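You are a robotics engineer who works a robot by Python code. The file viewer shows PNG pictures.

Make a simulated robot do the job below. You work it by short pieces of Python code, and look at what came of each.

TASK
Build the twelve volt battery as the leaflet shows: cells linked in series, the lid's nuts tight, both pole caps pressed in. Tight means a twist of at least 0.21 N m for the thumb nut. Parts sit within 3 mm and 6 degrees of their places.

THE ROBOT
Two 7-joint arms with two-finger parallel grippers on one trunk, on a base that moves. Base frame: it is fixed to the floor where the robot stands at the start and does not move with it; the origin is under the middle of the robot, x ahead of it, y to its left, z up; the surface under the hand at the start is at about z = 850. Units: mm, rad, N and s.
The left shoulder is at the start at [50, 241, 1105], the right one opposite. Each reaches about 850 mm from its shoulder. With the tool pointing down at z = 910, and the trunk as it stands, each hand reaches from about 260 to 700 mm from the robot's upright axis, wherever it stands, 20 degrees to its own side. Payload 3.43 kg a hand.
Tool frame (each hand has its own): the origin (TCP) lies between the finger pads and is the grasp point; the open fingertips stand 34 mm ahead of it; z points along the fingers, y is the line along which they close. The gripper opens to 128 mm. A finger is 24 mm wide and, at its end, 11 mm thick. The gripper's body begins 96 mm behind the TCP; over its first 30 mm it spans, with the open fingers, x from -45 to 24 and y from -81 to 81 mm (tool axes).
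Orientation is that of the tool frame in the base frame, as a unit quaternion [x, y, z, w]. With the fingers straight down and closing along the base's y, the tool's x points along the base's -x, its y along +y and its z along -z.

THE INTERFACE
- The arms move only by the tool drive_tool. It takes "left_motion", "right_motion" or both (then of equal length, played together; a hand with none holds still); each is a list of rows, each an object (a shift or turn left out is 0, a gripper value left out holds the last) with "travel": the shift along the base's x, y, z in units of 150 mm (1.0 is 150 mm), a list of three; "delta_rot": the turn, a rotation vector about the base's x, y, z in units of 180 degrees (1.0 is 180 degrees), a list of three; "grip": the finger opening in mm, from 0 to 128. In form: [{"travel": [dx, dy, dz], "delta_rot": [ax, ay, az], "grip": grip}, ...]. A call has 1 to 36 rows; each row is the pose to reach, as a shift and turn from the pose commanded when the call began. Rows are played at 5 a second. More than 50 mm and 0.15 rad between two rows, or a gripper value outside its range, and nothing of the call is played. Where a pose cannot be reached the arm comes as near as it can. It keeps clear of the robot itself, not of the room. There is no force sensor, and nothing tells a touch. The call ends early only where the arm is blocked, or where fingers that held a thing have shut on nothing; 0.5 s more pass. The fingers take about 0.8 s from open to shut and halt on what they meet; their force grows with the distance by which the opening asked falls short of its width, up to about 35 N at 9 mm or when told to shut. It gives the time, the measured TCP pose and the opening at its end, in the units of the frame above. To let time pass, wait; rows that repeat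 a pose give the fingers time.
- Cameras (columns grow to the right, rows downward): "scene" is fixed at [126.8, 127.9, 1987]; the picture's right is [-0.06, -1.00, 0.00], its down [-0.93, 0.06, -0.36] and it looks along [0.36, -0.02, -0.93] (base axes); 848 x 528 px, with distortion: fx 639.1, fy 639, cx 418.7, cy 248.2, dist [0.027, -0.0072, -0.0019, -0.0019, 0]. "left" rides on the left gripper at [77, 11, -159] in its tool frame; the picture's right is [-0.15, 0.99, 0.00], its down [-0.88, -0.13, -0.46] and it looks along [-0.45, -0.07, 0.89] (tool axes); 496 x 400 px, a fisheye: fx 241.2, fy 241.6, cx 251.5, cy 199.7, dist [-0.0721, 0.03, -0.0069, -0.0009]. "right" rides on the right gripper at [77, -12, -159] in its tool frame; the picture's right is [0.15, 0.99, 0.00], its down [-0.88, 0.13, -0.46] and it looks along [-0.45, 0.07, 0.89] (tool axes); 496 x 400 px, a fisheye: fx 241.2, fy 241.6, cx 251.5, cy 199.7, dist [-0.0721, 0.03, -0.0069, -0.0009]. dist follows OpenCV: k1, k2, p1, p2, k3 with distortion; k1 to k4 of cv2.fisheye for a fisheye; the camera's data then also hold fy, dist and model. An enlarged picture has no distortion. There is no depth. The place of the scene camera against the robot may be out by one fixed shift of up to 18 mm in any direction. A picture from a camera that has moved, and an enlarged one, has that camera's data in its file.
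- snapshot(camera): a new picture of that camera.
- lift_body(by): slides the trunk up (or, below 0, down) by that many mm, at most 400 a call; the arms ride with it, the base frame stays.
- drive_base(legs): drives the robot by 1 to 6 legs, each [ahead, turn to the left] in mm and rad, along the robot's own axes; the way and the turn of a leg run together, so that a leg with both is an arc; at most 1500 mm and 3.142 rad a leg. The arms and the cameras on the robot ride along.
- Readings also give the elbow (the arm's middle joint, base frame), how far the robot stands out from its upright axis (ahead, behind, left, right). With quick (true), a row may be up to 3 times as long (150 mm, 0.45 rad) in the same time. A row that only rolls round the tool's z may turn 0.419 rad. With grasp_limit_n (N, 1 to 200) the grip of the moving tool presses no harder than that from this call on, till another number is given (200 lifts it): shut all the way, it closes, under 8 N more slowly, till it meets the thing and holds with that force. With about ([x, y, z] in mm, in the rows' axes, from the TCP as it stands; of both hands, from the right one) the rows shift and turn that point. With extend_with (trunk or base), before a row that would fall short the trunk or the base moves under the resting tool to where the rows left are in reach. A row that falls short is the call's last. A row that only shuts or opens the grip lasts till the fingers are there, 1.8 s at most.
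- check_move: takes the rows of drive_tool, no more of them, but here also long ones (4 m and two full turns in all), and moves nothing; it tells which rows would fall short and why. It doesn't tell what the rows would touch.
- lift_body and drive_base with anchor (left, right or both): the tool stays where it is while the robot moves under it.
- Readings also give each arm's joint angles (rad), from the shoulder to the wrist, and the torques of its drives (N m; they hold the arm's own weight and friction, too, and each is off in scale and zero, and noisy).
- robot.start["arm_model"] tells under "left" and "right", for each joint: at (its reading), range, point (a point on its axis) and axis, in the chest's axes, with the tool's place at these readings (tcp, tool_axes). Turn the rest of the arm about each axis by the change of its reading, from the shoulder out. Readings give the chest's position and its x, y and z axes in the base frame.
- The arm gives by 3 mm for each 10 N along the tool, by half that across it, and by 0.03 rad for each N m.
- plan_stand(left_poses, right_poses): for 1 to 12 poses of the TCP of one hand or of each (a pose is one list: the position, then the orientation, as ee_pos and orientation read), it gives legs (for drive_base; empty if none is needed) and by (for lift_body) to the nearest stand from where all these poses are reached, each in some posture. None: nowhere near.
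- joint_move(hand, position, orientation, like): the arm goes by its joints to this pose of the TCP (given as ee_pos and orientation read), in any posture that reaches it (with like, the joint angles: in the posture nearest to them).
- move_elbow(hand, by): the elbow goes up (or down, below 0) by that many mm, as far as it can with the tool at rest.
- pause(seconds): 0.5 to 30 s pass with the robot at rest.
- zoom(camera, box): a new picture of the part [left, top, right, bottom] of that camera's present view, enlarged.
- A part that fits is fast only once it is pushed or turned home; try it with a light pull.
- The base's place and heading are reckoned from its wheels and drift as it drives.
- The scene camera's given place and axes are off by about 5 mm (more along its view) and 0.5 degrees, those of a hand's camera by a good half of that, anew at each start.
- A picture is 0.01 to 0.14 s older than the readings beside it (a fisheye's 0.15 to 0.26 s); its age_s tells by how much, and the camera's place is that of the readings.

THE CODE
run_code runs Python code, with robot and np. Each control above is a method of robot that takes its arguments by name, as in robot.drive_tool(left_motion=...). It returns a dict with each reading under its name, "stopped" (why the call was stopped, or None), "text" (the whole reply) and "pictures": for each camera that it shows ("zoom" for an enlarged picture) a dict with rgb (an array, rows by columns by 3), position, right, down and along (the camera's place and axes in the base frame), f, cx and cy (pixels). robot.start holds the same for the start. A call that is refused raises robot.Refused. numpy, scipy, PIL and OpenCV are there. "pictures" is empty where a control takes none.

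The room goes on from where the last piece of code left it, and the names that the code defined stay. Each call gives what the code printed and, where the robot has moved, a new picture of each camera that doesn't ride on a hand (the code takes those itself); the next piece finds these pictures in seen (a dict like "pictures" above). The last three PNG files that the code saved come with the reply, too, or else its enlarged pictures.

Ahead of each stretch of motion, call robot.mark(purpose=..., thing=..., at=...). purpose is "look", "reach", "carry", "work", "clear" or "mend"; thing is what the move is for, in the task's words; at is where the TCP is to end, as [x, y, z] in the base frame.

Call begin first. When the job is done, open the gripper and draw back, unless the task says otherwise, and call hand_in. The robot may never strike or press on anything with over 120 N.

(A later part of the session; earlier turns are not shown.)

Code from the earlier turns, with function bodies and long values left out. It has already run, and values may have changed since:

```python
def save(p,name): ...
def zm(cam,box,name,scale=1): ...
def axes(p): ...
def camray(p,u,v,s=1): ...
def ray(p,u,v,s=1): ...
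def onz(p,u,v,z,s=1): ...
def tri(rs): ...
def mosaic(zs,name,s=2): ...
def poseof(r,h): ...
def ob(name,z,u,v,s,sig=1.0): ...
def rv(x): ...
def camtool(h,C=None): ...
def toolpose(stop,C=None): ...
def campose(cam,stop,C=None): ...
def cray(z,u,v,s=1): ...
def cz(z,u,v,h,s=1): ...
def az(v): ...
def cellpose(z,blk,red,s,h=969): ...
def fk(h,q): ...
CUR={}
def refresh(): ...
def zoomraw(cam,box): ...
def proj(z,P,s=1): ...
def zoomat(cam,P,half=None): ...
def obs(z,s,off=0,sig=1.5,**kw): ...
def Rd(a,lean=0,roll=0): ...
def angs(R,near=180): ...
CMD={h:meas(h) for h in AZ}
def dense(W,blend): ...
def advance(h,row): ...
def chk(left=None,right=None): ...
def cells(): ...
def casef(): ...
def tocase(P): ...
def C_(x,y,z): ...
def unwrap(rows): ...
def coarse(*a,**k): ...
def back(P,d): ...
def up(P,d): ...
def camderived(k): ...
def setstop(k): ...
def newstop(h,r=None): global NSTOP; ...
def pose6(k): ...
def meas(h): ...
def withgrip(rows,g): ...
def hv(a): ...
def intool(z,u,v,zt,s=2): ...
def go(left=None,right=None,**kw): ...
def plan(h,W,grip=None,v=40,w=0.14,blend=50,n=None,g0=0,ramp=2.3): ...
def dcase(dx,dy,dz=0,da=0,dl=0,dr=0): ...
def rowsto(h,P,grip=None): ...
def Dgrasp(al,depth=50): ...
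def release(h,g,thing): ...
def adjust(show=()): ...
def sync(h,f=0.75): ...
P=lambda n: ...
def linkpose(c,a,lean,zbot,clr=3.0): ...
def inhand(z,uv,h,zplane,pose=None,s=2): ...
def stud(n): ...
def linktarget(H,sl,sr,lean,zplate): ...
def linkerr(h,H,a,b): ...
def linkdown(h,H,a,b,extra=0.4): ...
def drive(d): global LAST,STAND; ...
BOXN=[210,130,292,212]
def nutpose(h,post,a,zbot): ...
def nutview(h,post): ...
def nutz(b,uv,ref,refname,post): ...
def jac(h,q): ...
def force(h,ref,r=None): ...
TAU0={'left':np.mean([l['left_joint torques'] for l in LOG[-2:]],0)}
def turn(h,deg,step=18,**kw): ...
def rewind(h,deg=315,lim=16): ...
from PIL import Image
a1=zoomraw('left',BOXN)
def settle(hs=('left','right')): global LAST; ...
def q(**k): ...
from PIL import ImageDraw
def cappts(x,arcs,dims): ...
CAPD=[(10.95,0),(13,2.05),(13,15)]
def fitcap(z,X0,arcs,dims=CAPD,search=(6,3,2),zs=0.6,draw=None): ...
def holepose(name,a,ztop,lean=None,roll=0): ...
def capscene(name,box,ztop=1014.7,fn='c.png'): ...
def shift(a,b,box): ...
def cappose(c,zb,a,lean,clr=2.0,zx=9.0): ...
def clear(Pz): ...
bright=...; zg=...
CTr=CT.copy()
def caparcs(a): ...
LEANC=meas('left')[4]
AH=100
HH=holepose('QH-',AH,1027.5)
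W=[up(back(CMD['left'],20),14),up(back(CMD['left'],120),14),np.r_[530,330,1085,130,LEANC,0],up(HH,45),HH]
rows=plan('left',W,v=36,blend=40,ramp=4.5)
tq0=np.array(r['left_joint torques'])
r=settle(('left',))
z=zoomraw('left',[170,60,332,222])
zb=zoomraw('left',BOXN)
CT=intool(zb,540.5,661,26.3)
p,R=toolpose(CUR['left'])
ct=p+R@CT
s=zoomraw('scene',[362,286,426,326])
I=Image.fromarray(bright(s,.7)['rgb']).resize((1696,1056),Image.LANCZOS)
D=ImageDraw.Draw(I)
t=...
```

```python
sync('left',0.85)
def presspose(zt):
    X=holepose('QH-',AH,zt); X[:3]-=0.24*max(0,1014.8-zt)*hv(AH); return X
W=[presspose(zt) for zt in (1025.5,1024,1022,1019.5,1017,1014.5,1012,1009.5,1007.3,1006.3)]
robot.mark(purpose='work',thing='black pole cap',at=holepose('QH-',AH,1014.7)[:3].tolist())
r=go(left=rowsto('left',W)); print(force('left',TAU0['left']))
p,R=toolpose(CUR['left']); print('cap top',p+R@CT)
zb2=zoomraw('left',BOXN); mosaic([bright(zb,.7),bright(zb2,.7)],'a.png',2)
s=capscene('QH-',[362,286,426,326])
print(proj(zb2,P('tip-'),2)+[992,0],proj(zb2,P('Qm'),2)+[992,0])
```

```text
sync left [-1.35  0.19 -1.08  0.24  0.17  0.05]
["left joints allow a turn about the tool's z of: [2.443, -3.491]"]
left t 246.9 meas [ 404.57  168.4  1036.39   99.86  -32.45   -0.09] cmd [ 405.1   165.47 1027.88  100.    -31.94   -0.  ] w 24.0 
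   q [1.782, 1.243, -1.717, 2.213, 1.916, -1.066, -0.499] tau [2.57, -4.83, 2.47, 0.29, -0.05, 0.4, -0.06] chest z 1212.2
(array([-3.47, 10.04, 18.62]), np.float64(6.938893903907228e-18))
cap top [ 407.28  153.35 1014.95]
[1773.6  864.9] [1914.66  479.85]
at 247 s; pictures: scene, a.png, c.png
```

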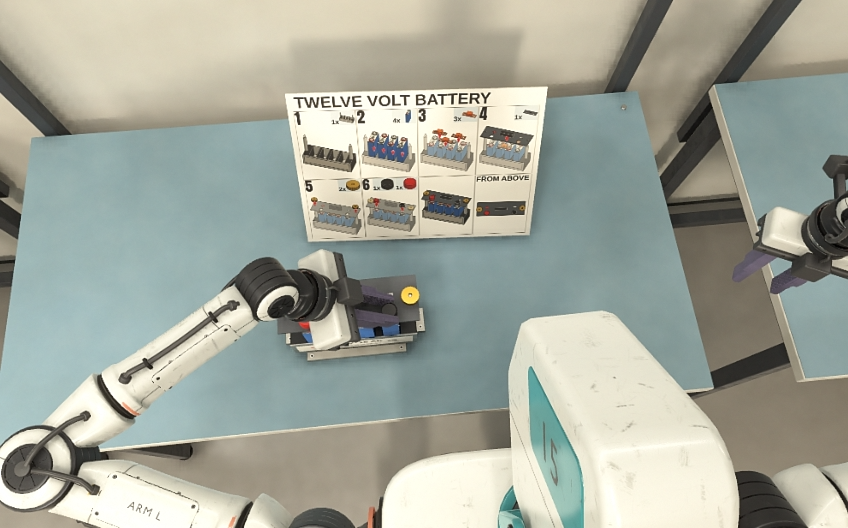

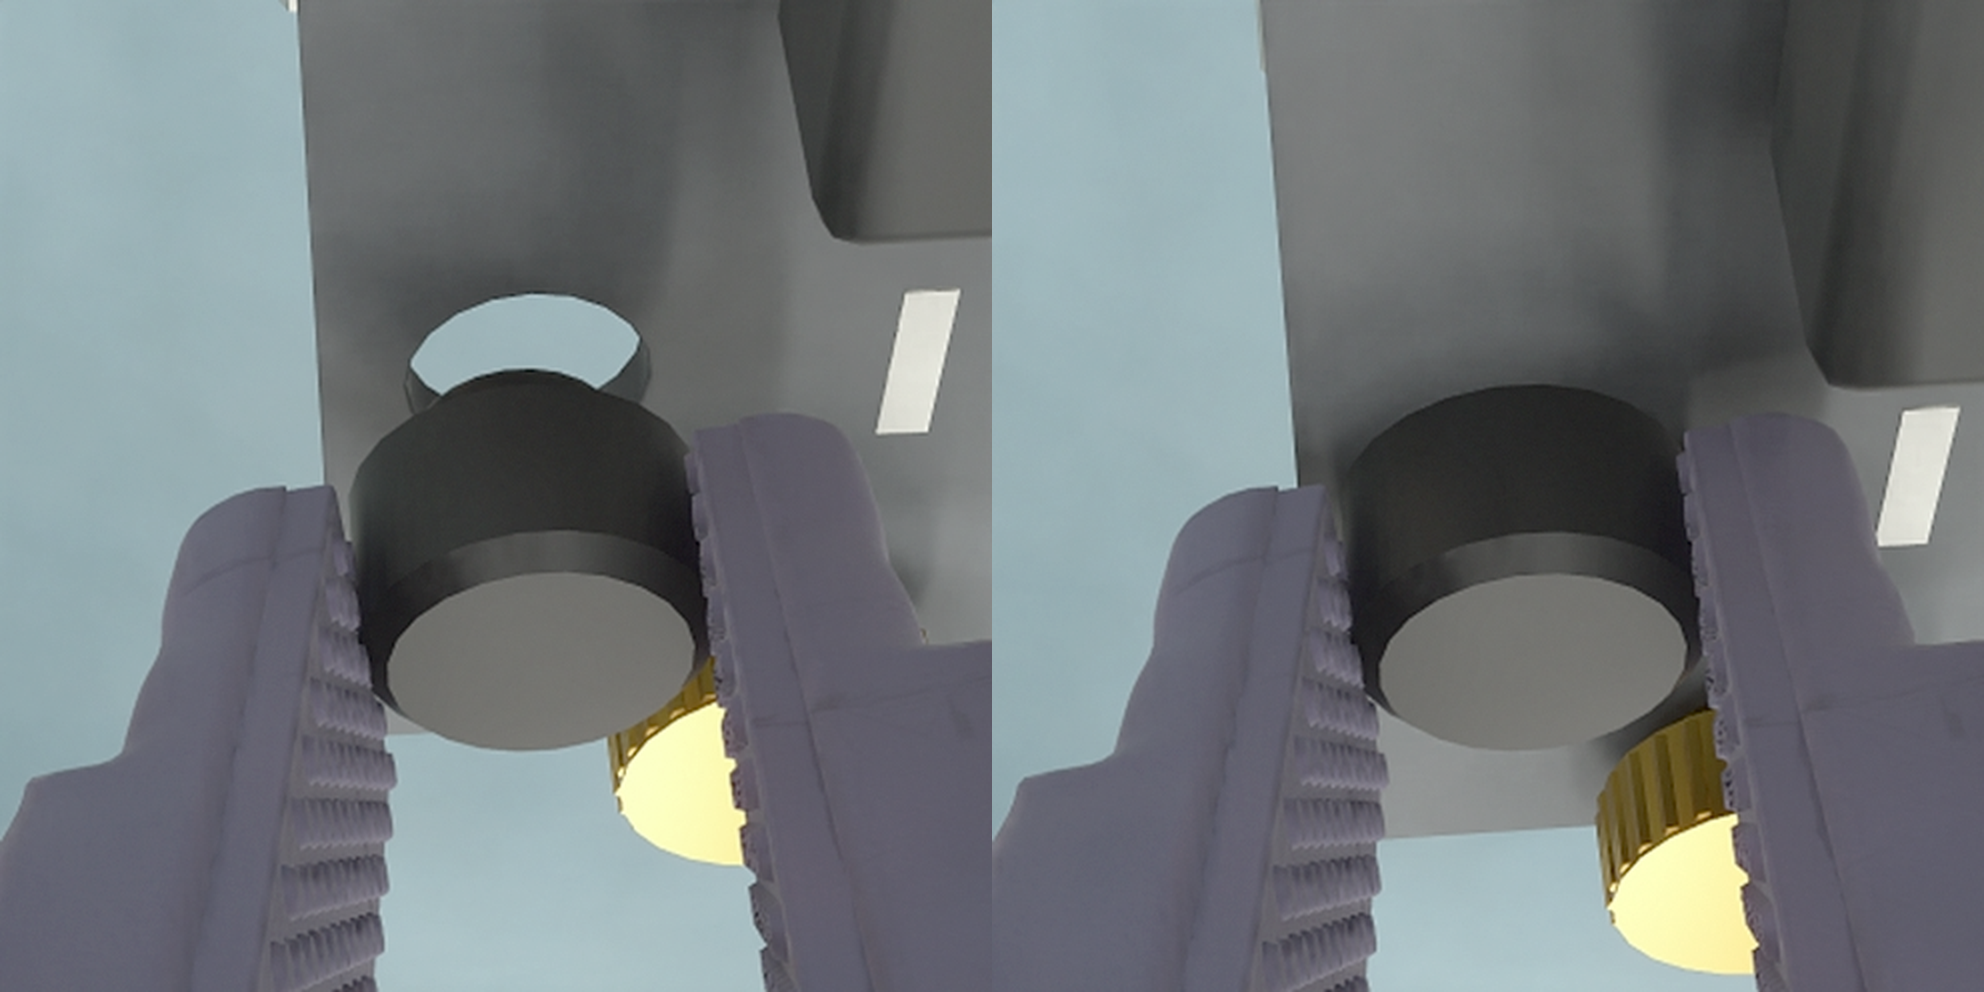

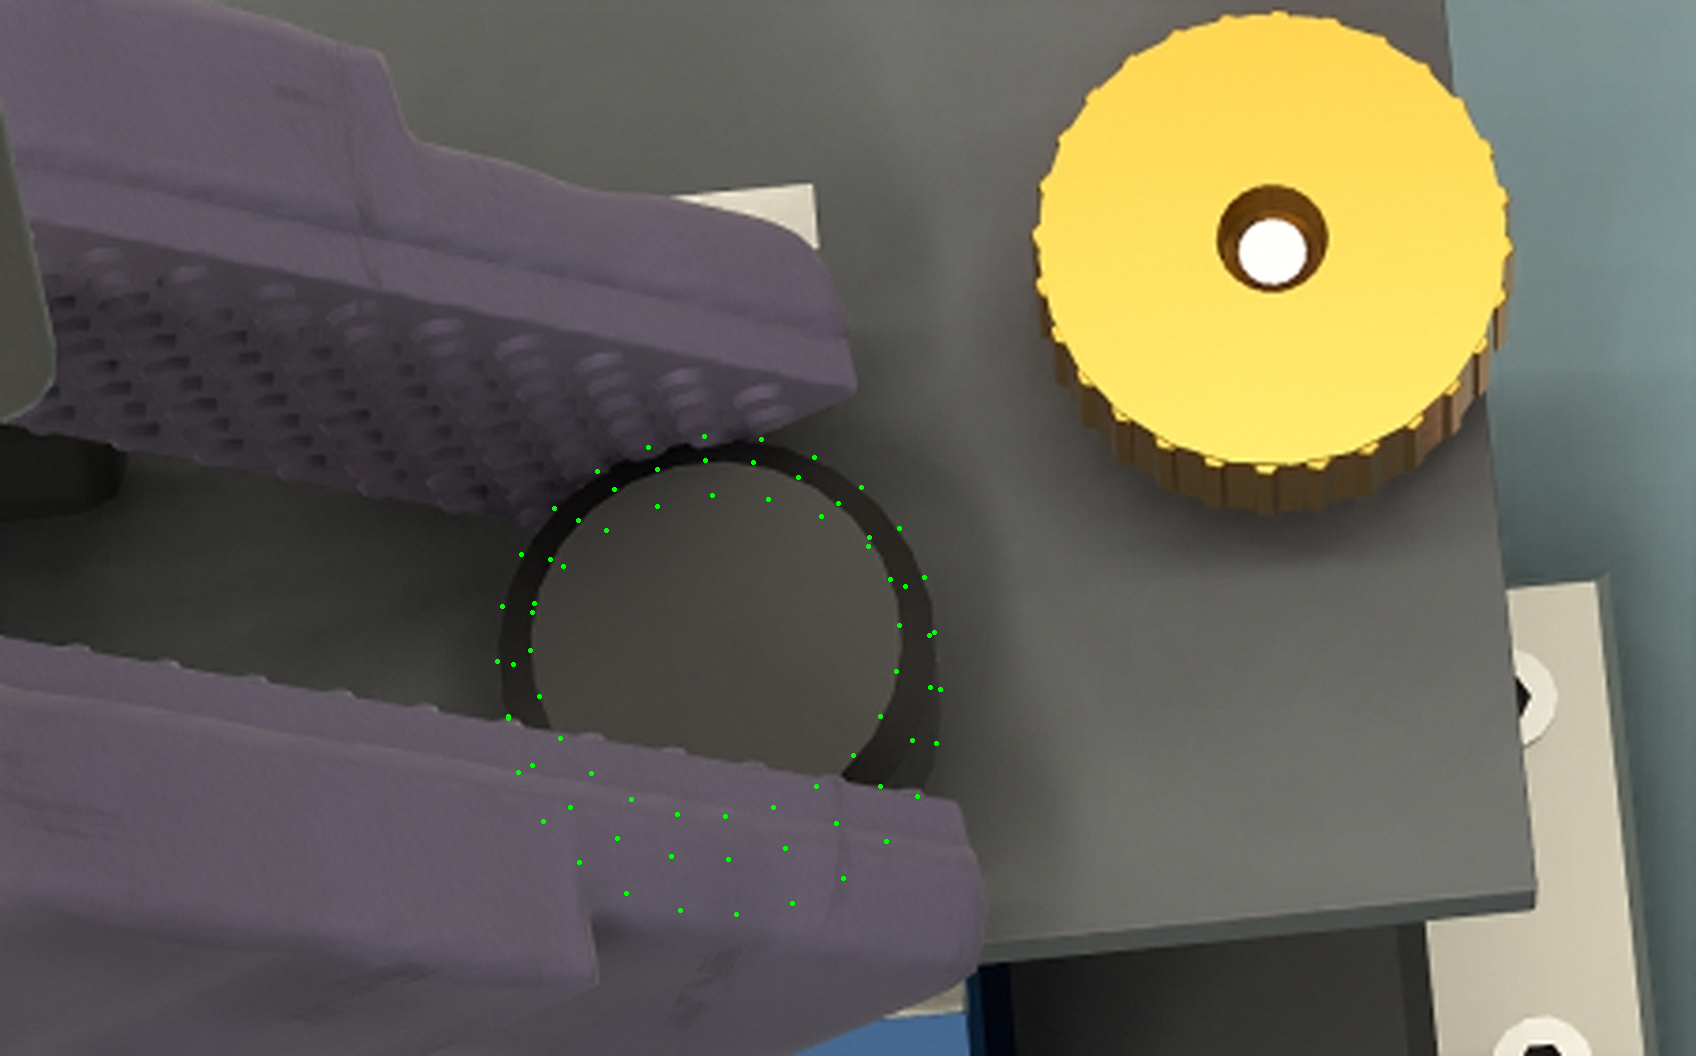

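```python
r=go(left=rowsto('left',[presspose(zt) for zt in (1009.5,1013,1015.5,1016.7,1017)])); print(force('left',TAU0['left']))
p,R=toolpose(CUR['left']); print('cap top',p+R@CT)
zb3=zoomraw('left',BOXN); mosaic([bright(zb2,.7),bright(zb3,.7)],'a.png',2)
print(shift(zb2,zb3,(445,150,495,280)))
```

```text
["left joints allow a turn about the tool's z of: [2.443, -3.491]"]
left t 248.0 meas [ 405.36  168.42 1036.27   99.96  -32.14    0.04] cmd [ 404.75  167.48 1038.58  100.    -31.94    0.  ] w 24.0 
   q [1.784, 1.241, -1.712, 2.217, 1.916, -1.073, -0.492] tau [9.69, -3.22, 8.94, -0.9, 1.14, 1.33, -0.05] chest z 1210.0
(array([ 0.65,  2.86, -5.01]), np.float64(0.010000000000000002))
cap top [ 408.02  153.48 1014.75]
[0.27 0.77]
at 248 s; pictures: scene, a.png
```

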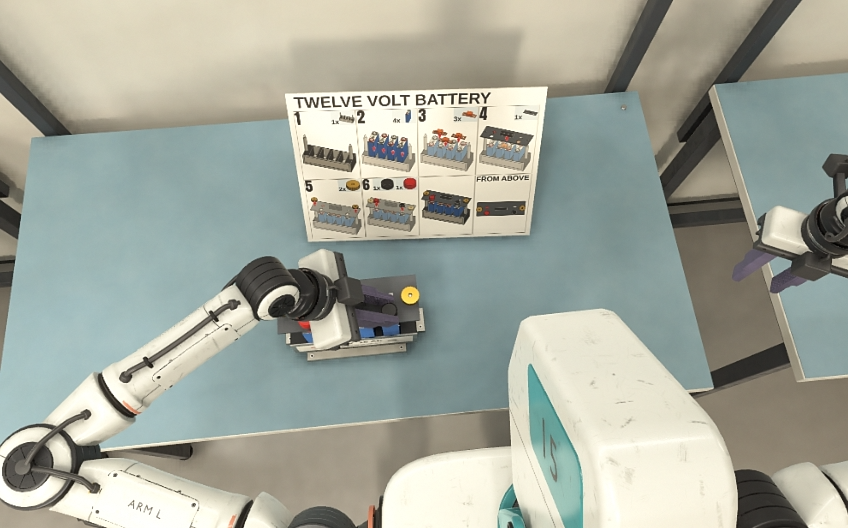

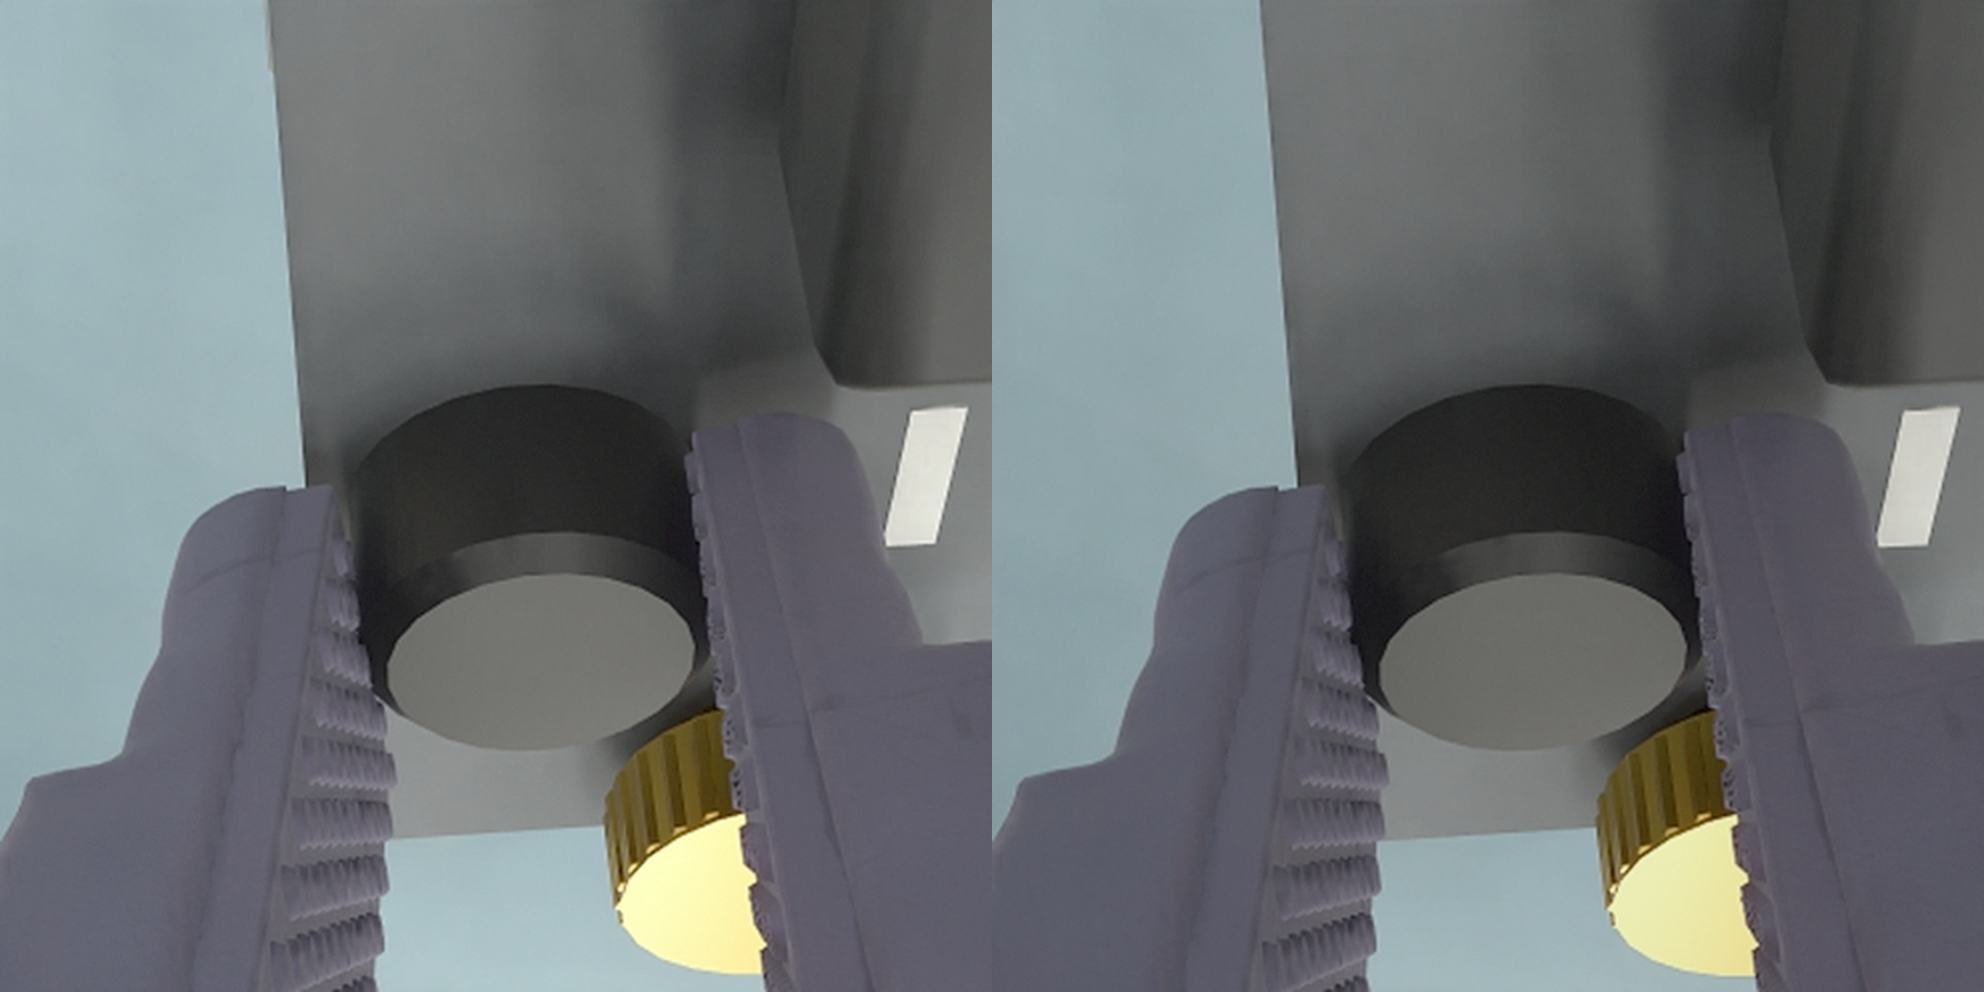

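```python
END=np.array([375,400,1120,110,-22,0.])
rows=[{'grip':38.0}]+plan('left',[up(CMD['left'],60),END],grip=38,v=38,blend=30,ramp=3)
for x in rows[5:]: x['grip']=70.0
t=q(left=rows); print(len(rows),t)
if t.startswith('every'):
    robot.mark(purpose='clear',thing='black pole cap',at=END[:3].tolist())
    r=go(left=rows)
s=zoomraw('scene',[266,266,434,370]); Image.fromarray(s['rgb']).resize((1696,1056),Image.LANCZOS).save('b.png')
zl=zoomat('left',np.array([427,218,960.]),140); zr=zoomat('right',np.array([427,218,960.]),110); mosaic([bright(zl,.75),bright(zr,.75)],'a.png',2)
s2=zoomraw('scene',[412,170,540,240]); Image.fromarray(s2['rgb']).resize((1696,1056),Image.LANCZOS).save('c.png')
```

```text
11 every row is in reach
["left joints allow a turn about the tool's z of: [2.094, -3.665]"]
left t 251.0 meas [ 374.69  399.73 1119.98  109.87  -22.42    0.02] cmd [ 375.  400. 1120.  110.  -22.   -0.] w 70.2 
   q [1.941, 1.634, -1.494, 1.923, 2.021, -1.74, -0.813] tau [4.85, -5.15, 7.08, -1.27, 0.4, 0.18, -0.07] chest z 1210.2
at 251 s; pictures: scene, b.png, a.png, c.png
```

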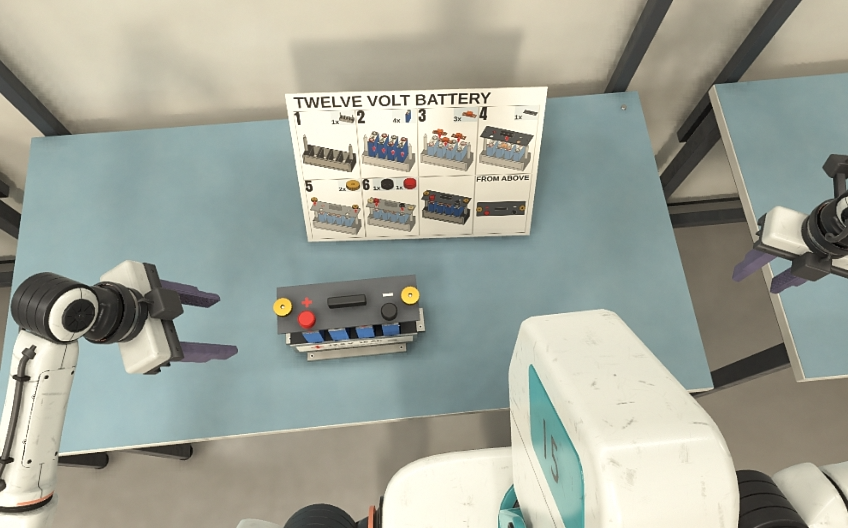

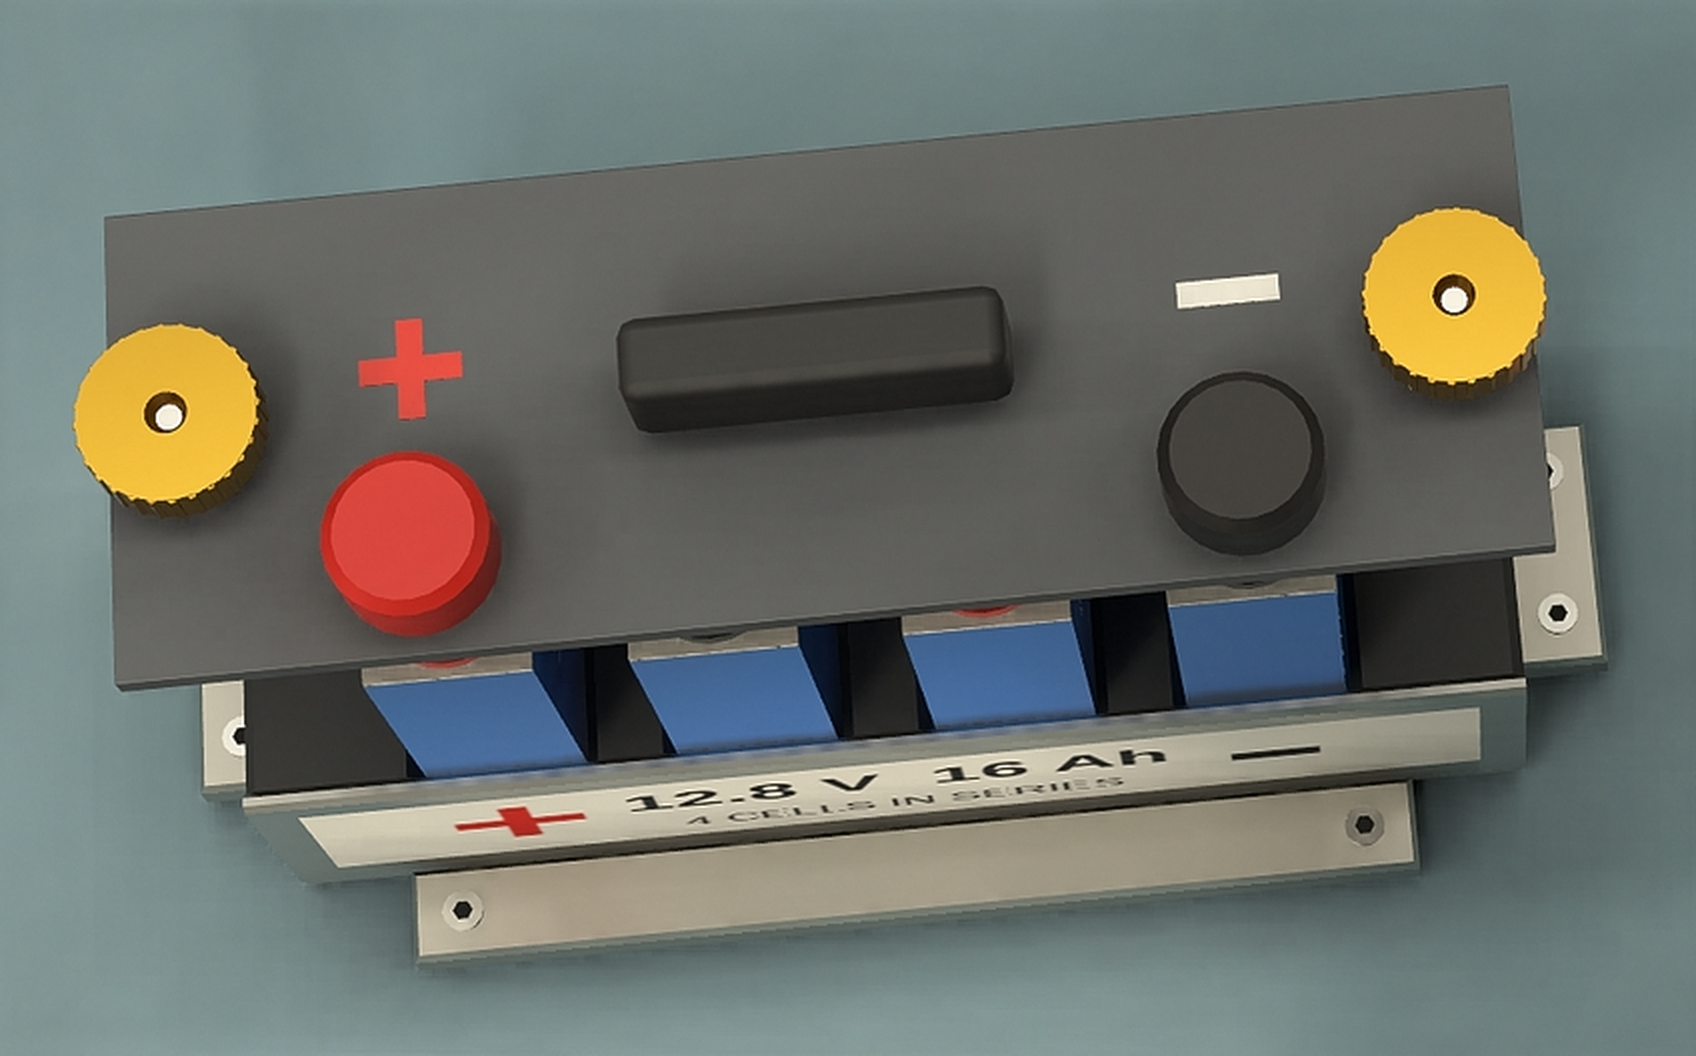

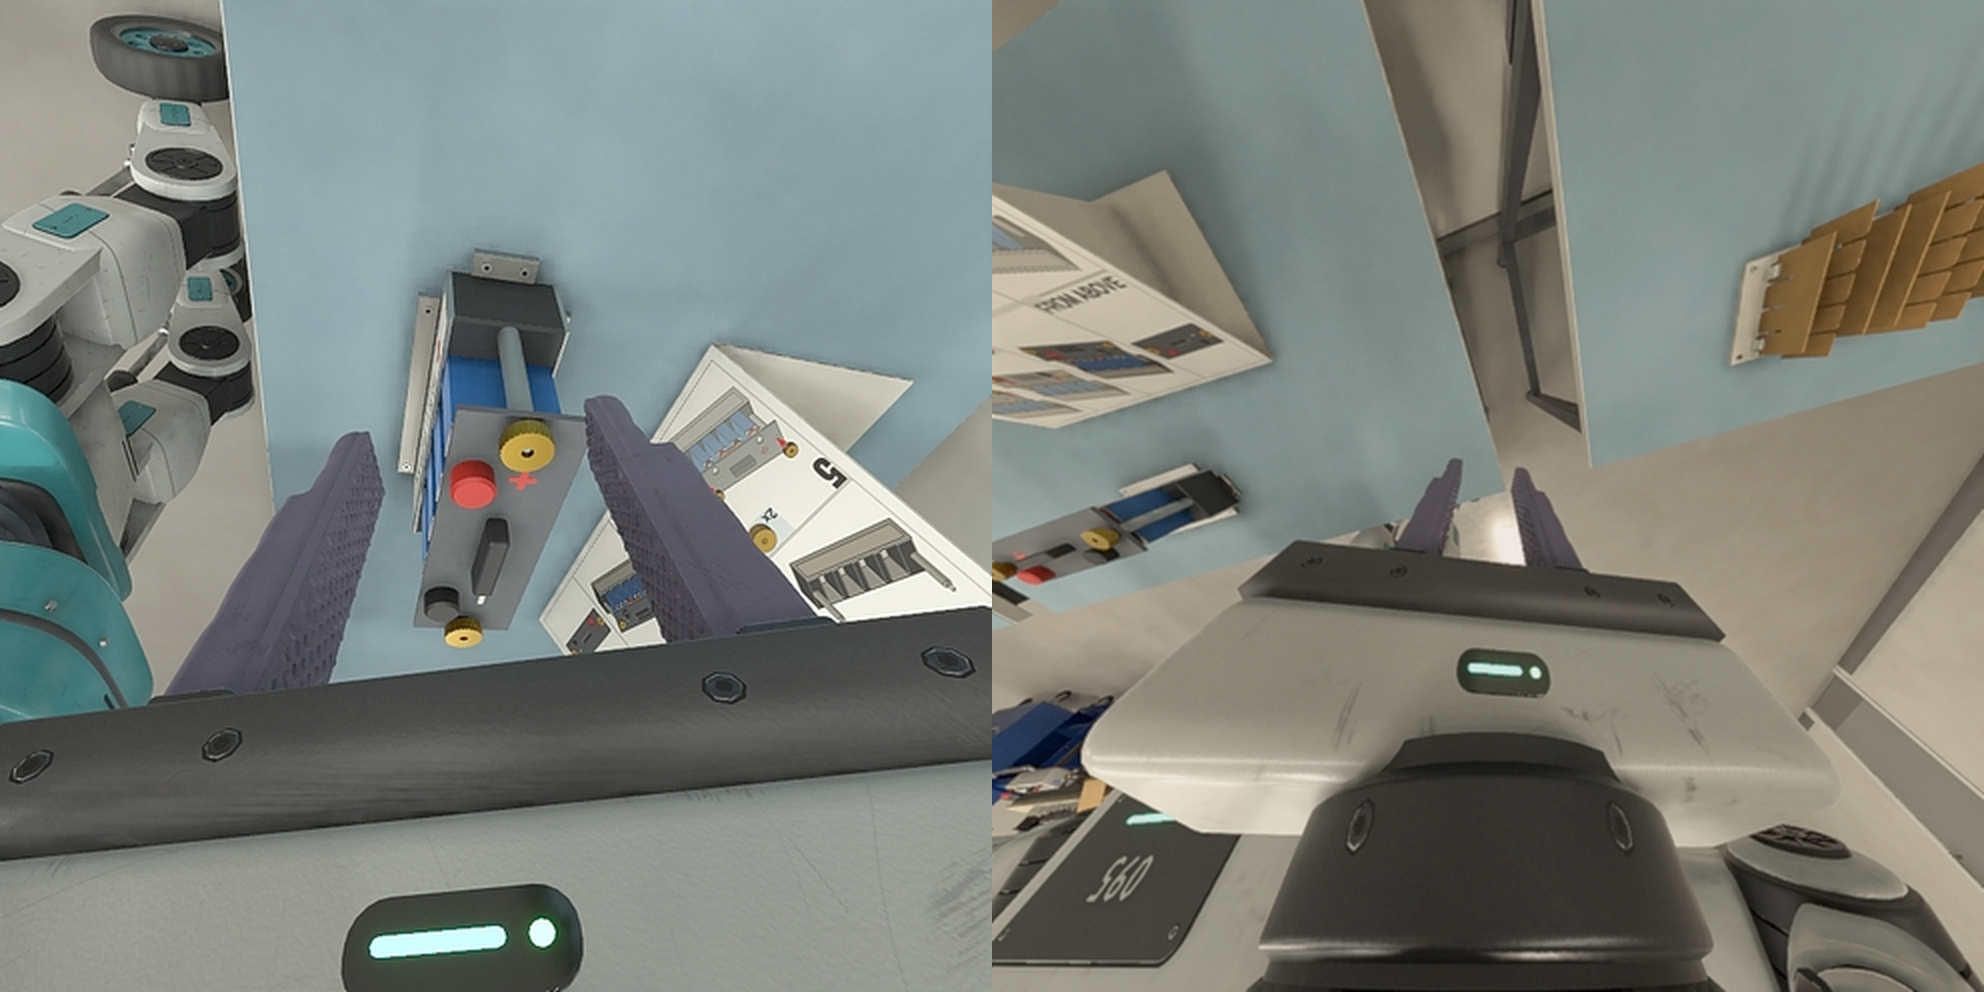

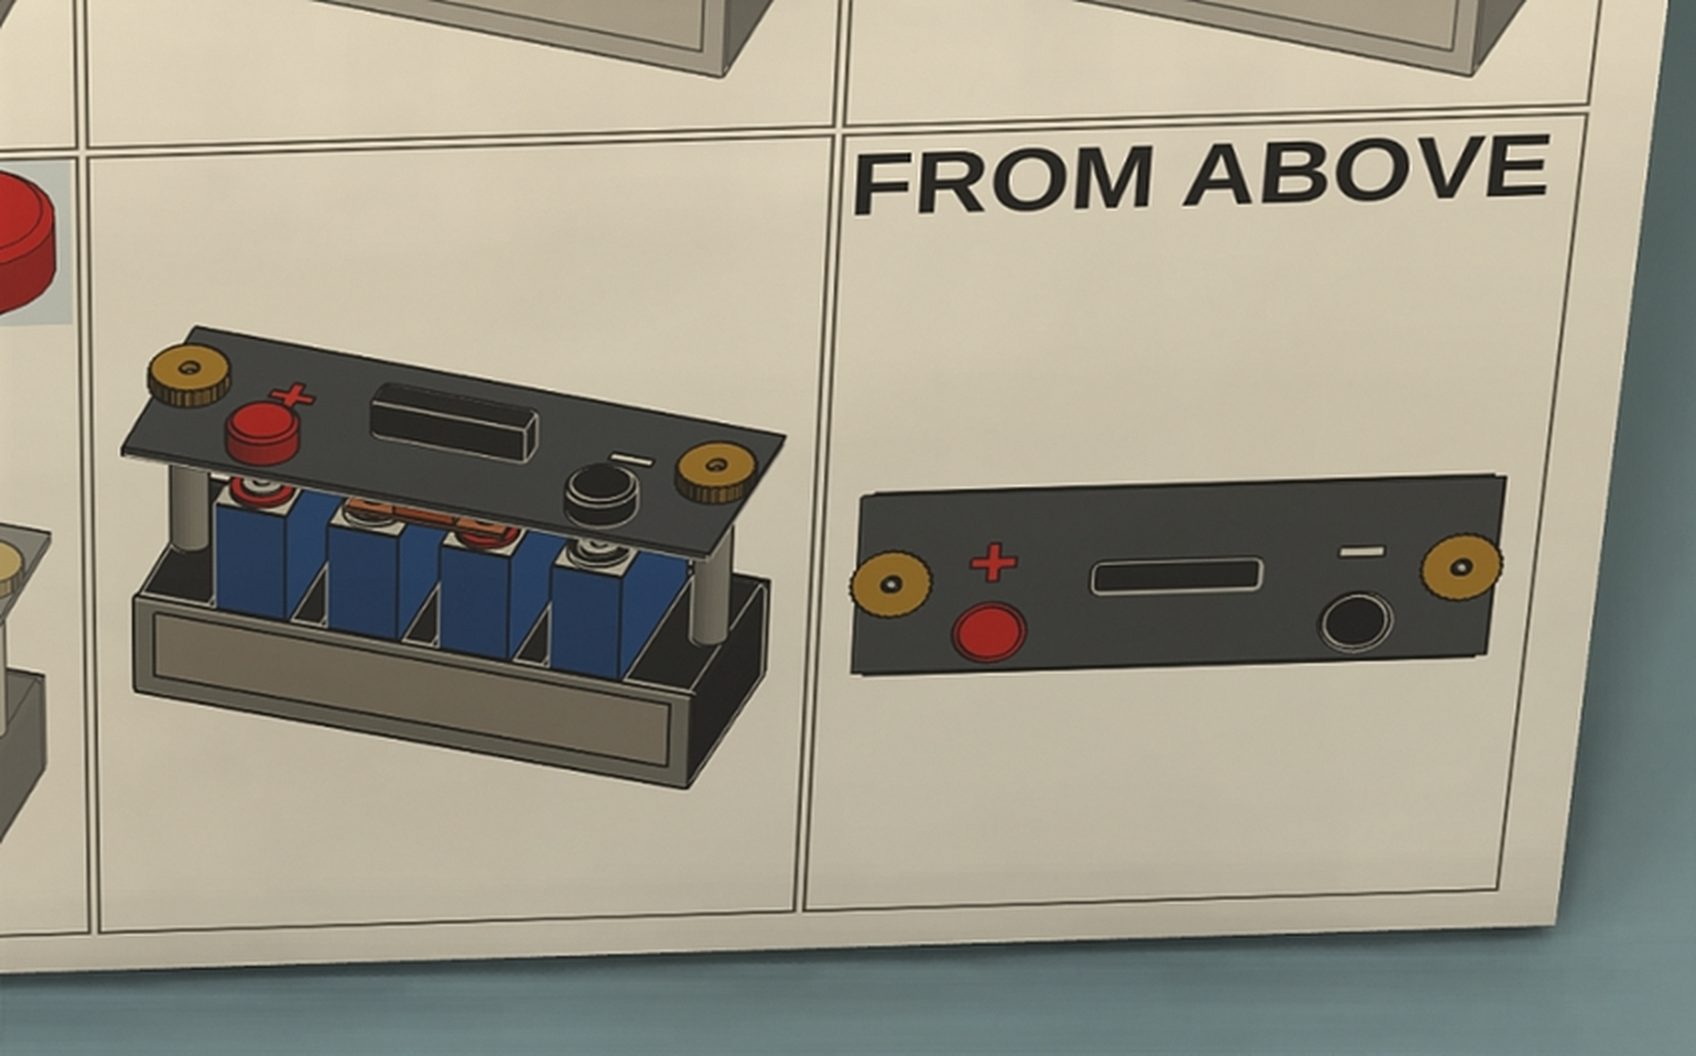

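```python
def ribaz(z,c_uv,ribs,s=2):
    c=cz(z,*c_uv,1014.6,s); return np.round([az(cz(z,*uv,1014.6,s)-c)%15 for uv in ribs],1)
def edgeaz(z,a,b): return az(cz(z,*b,999.7,2)-cz(z,*a,999.7,2))%90
print('nut1 tightened',ribaz(a1,(538.5,655),[(468,472),(513,463),(558,463),(603,474)]),'lid edge',edgeaz(a1,(11,470),(690,424)))
print('nut2 tightened',ribaz(zb4_n if 'zb4_n' in globals() else a1,(538.5,655),[(513,463)]) if False else '')
sa=zoomraw('scene',[262,293,304,319]); sb=zoomraw('scene',[389,282,431,308]); mosaic([sa,sb],'a.png',1)
print(proj(sa,P('tip+')+[0,0,2.6]),proj(sb,P('tip-')+[0,0,2.6]))
zl=zoomraw('left',[200,170,300,290])
I=Image.fromarray(bright(zl,.75)['rgb']); I=I.resize((I.size[0]*3,I.size[1]*3),Image.LANCZOS); D=ImageDraw.Draw(I)
for n,zz in [('QH+',1014.7),('QH-',1014.7),('tip+',1014.7),('tip-',1014.7),('Qp',1000),('Qm',1000)]:
    u,v=proj(zl,np.r_[P(n)[:2],zz],3); D.ellipse([u-3,v-3,u+3,v+3],fill=(0,255,0)); print(n,u,v)
I.save('b.png')
```

```text
nut1 tightened [14.7  2.1  4.8  6.9] lid edge 88.88634937323238
nut2 tightened 
[412.94 278.  ] [425.58 268.84]
QH+ 767.8276968596572 332.90217891308083
QH- 620.8346730366048 884.8346773783371
tip+ 1020.2800143747886 136.01384781770116
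tip- 719.7410455096651 1000.1373094701576
Qp 997.0814580773961 260.9746633982621
Qm 805.5605207115991 810.7861507279031
at 251 s; pictures: a.png, b.png
```

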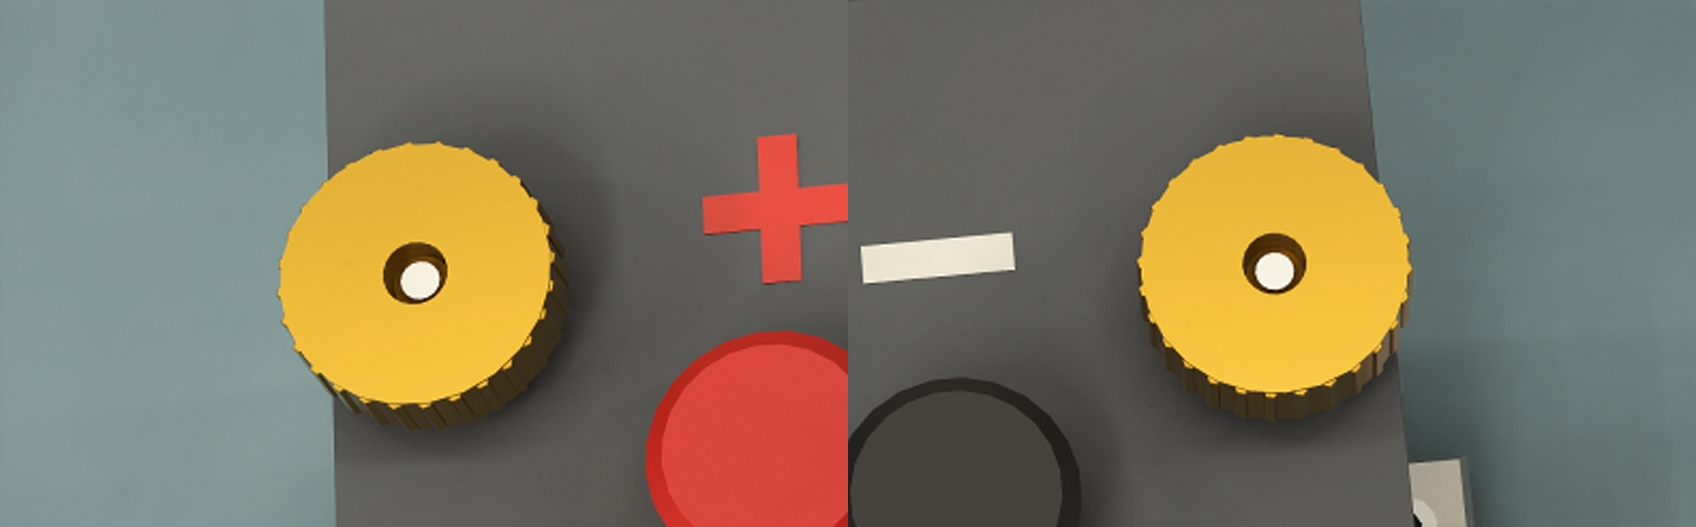

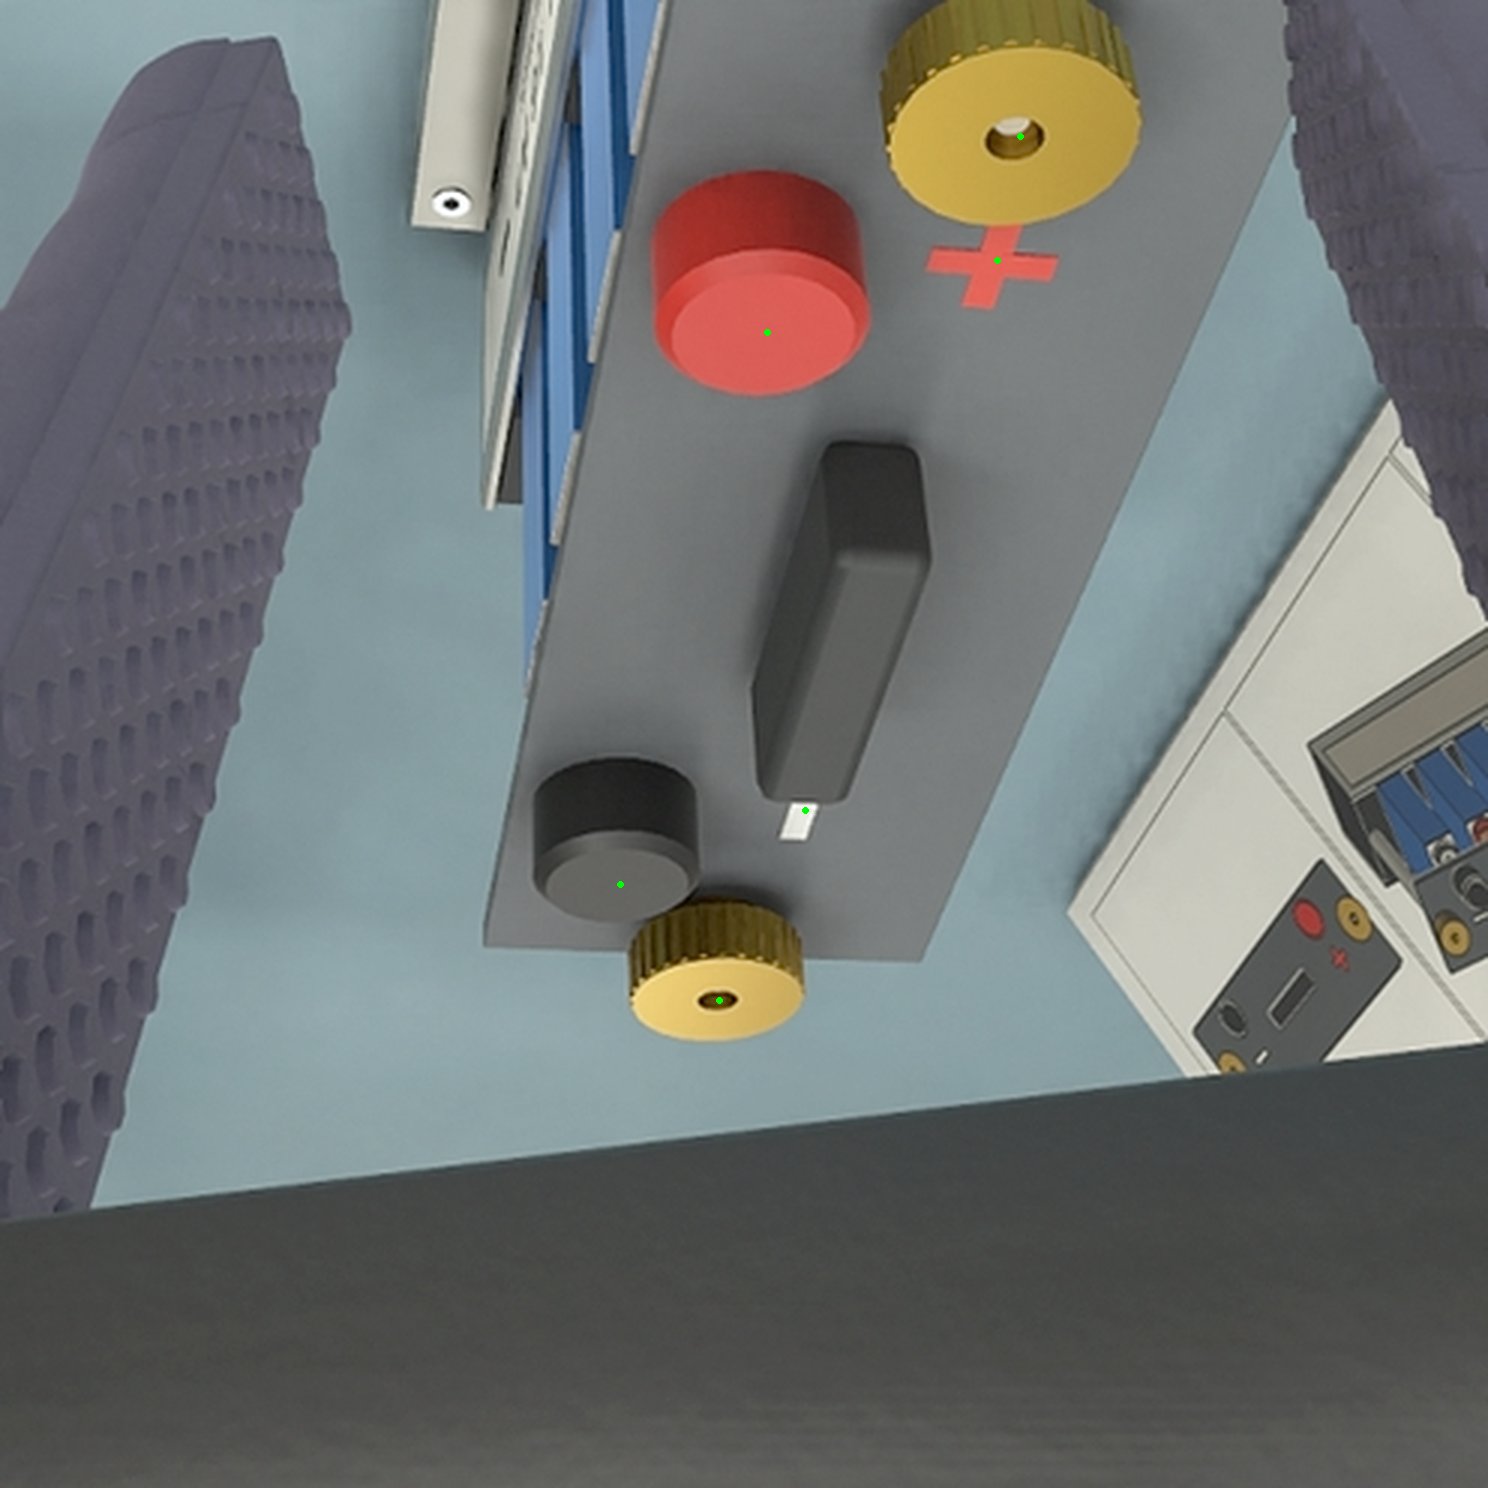

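```python
pit=360/28
def ribrel(z,c_uv,ribs,e0,e1,s,dz=0):
    c=cz(z,*c_uv,1014.6+dz,s); e=az(cz(z,*e1,999.7+dz,s)-cz(z,*e0,999.7+dz,s))
    return np.round([(az(cz(z,*uv,1014.6+dz,s)-c)-e)%pit for uv in ribs],1)
print('nut1 tightened',ribrel(a1,(538.5,655),[(468,472),(513,463),(558,463),(603,474)],(11,470),(690,424),2))
print('nut1 now      ',ribrel(sa,(415,273),[(393,404),(424,406),(454,399),(482,385)],(324,0),(336,526),1))
zr=zoomraw('right',BOXN); dz=meas('right')[2]-1038.8
print('nut2 tightened',ribrel(zr,(497.5,659),[(422,476),(466,465),(511,463),(556,469)],(0,166),(533,29),2,dz))
print('nut2 now      ',ribrel(sb,(426.5,263),[(393,391),(423,395),(453,393),(481,385)],(512,0),(566,526),1))
```

```text
nut1 tightened [2.9 3.2 3.8 3.7]
nut1 now       [2.2 2.3 1.9 1.7]
nut2 tightened [6.6 7.2 7.9 8.6]
nut2 now       [6.2 6.  5.7 4.9]
at 251 s; pictures: 647_zoom.png
```

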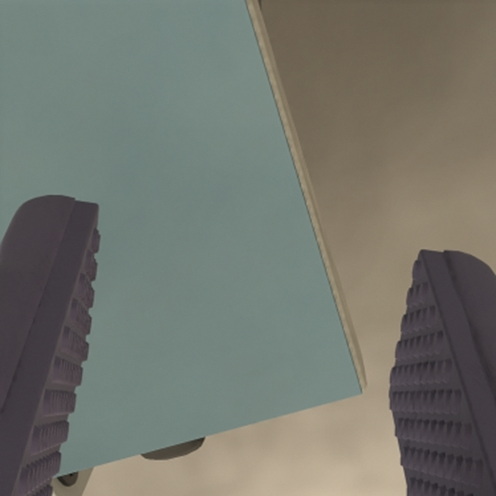

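Request:
hand_in()

```text
Handed in.
```

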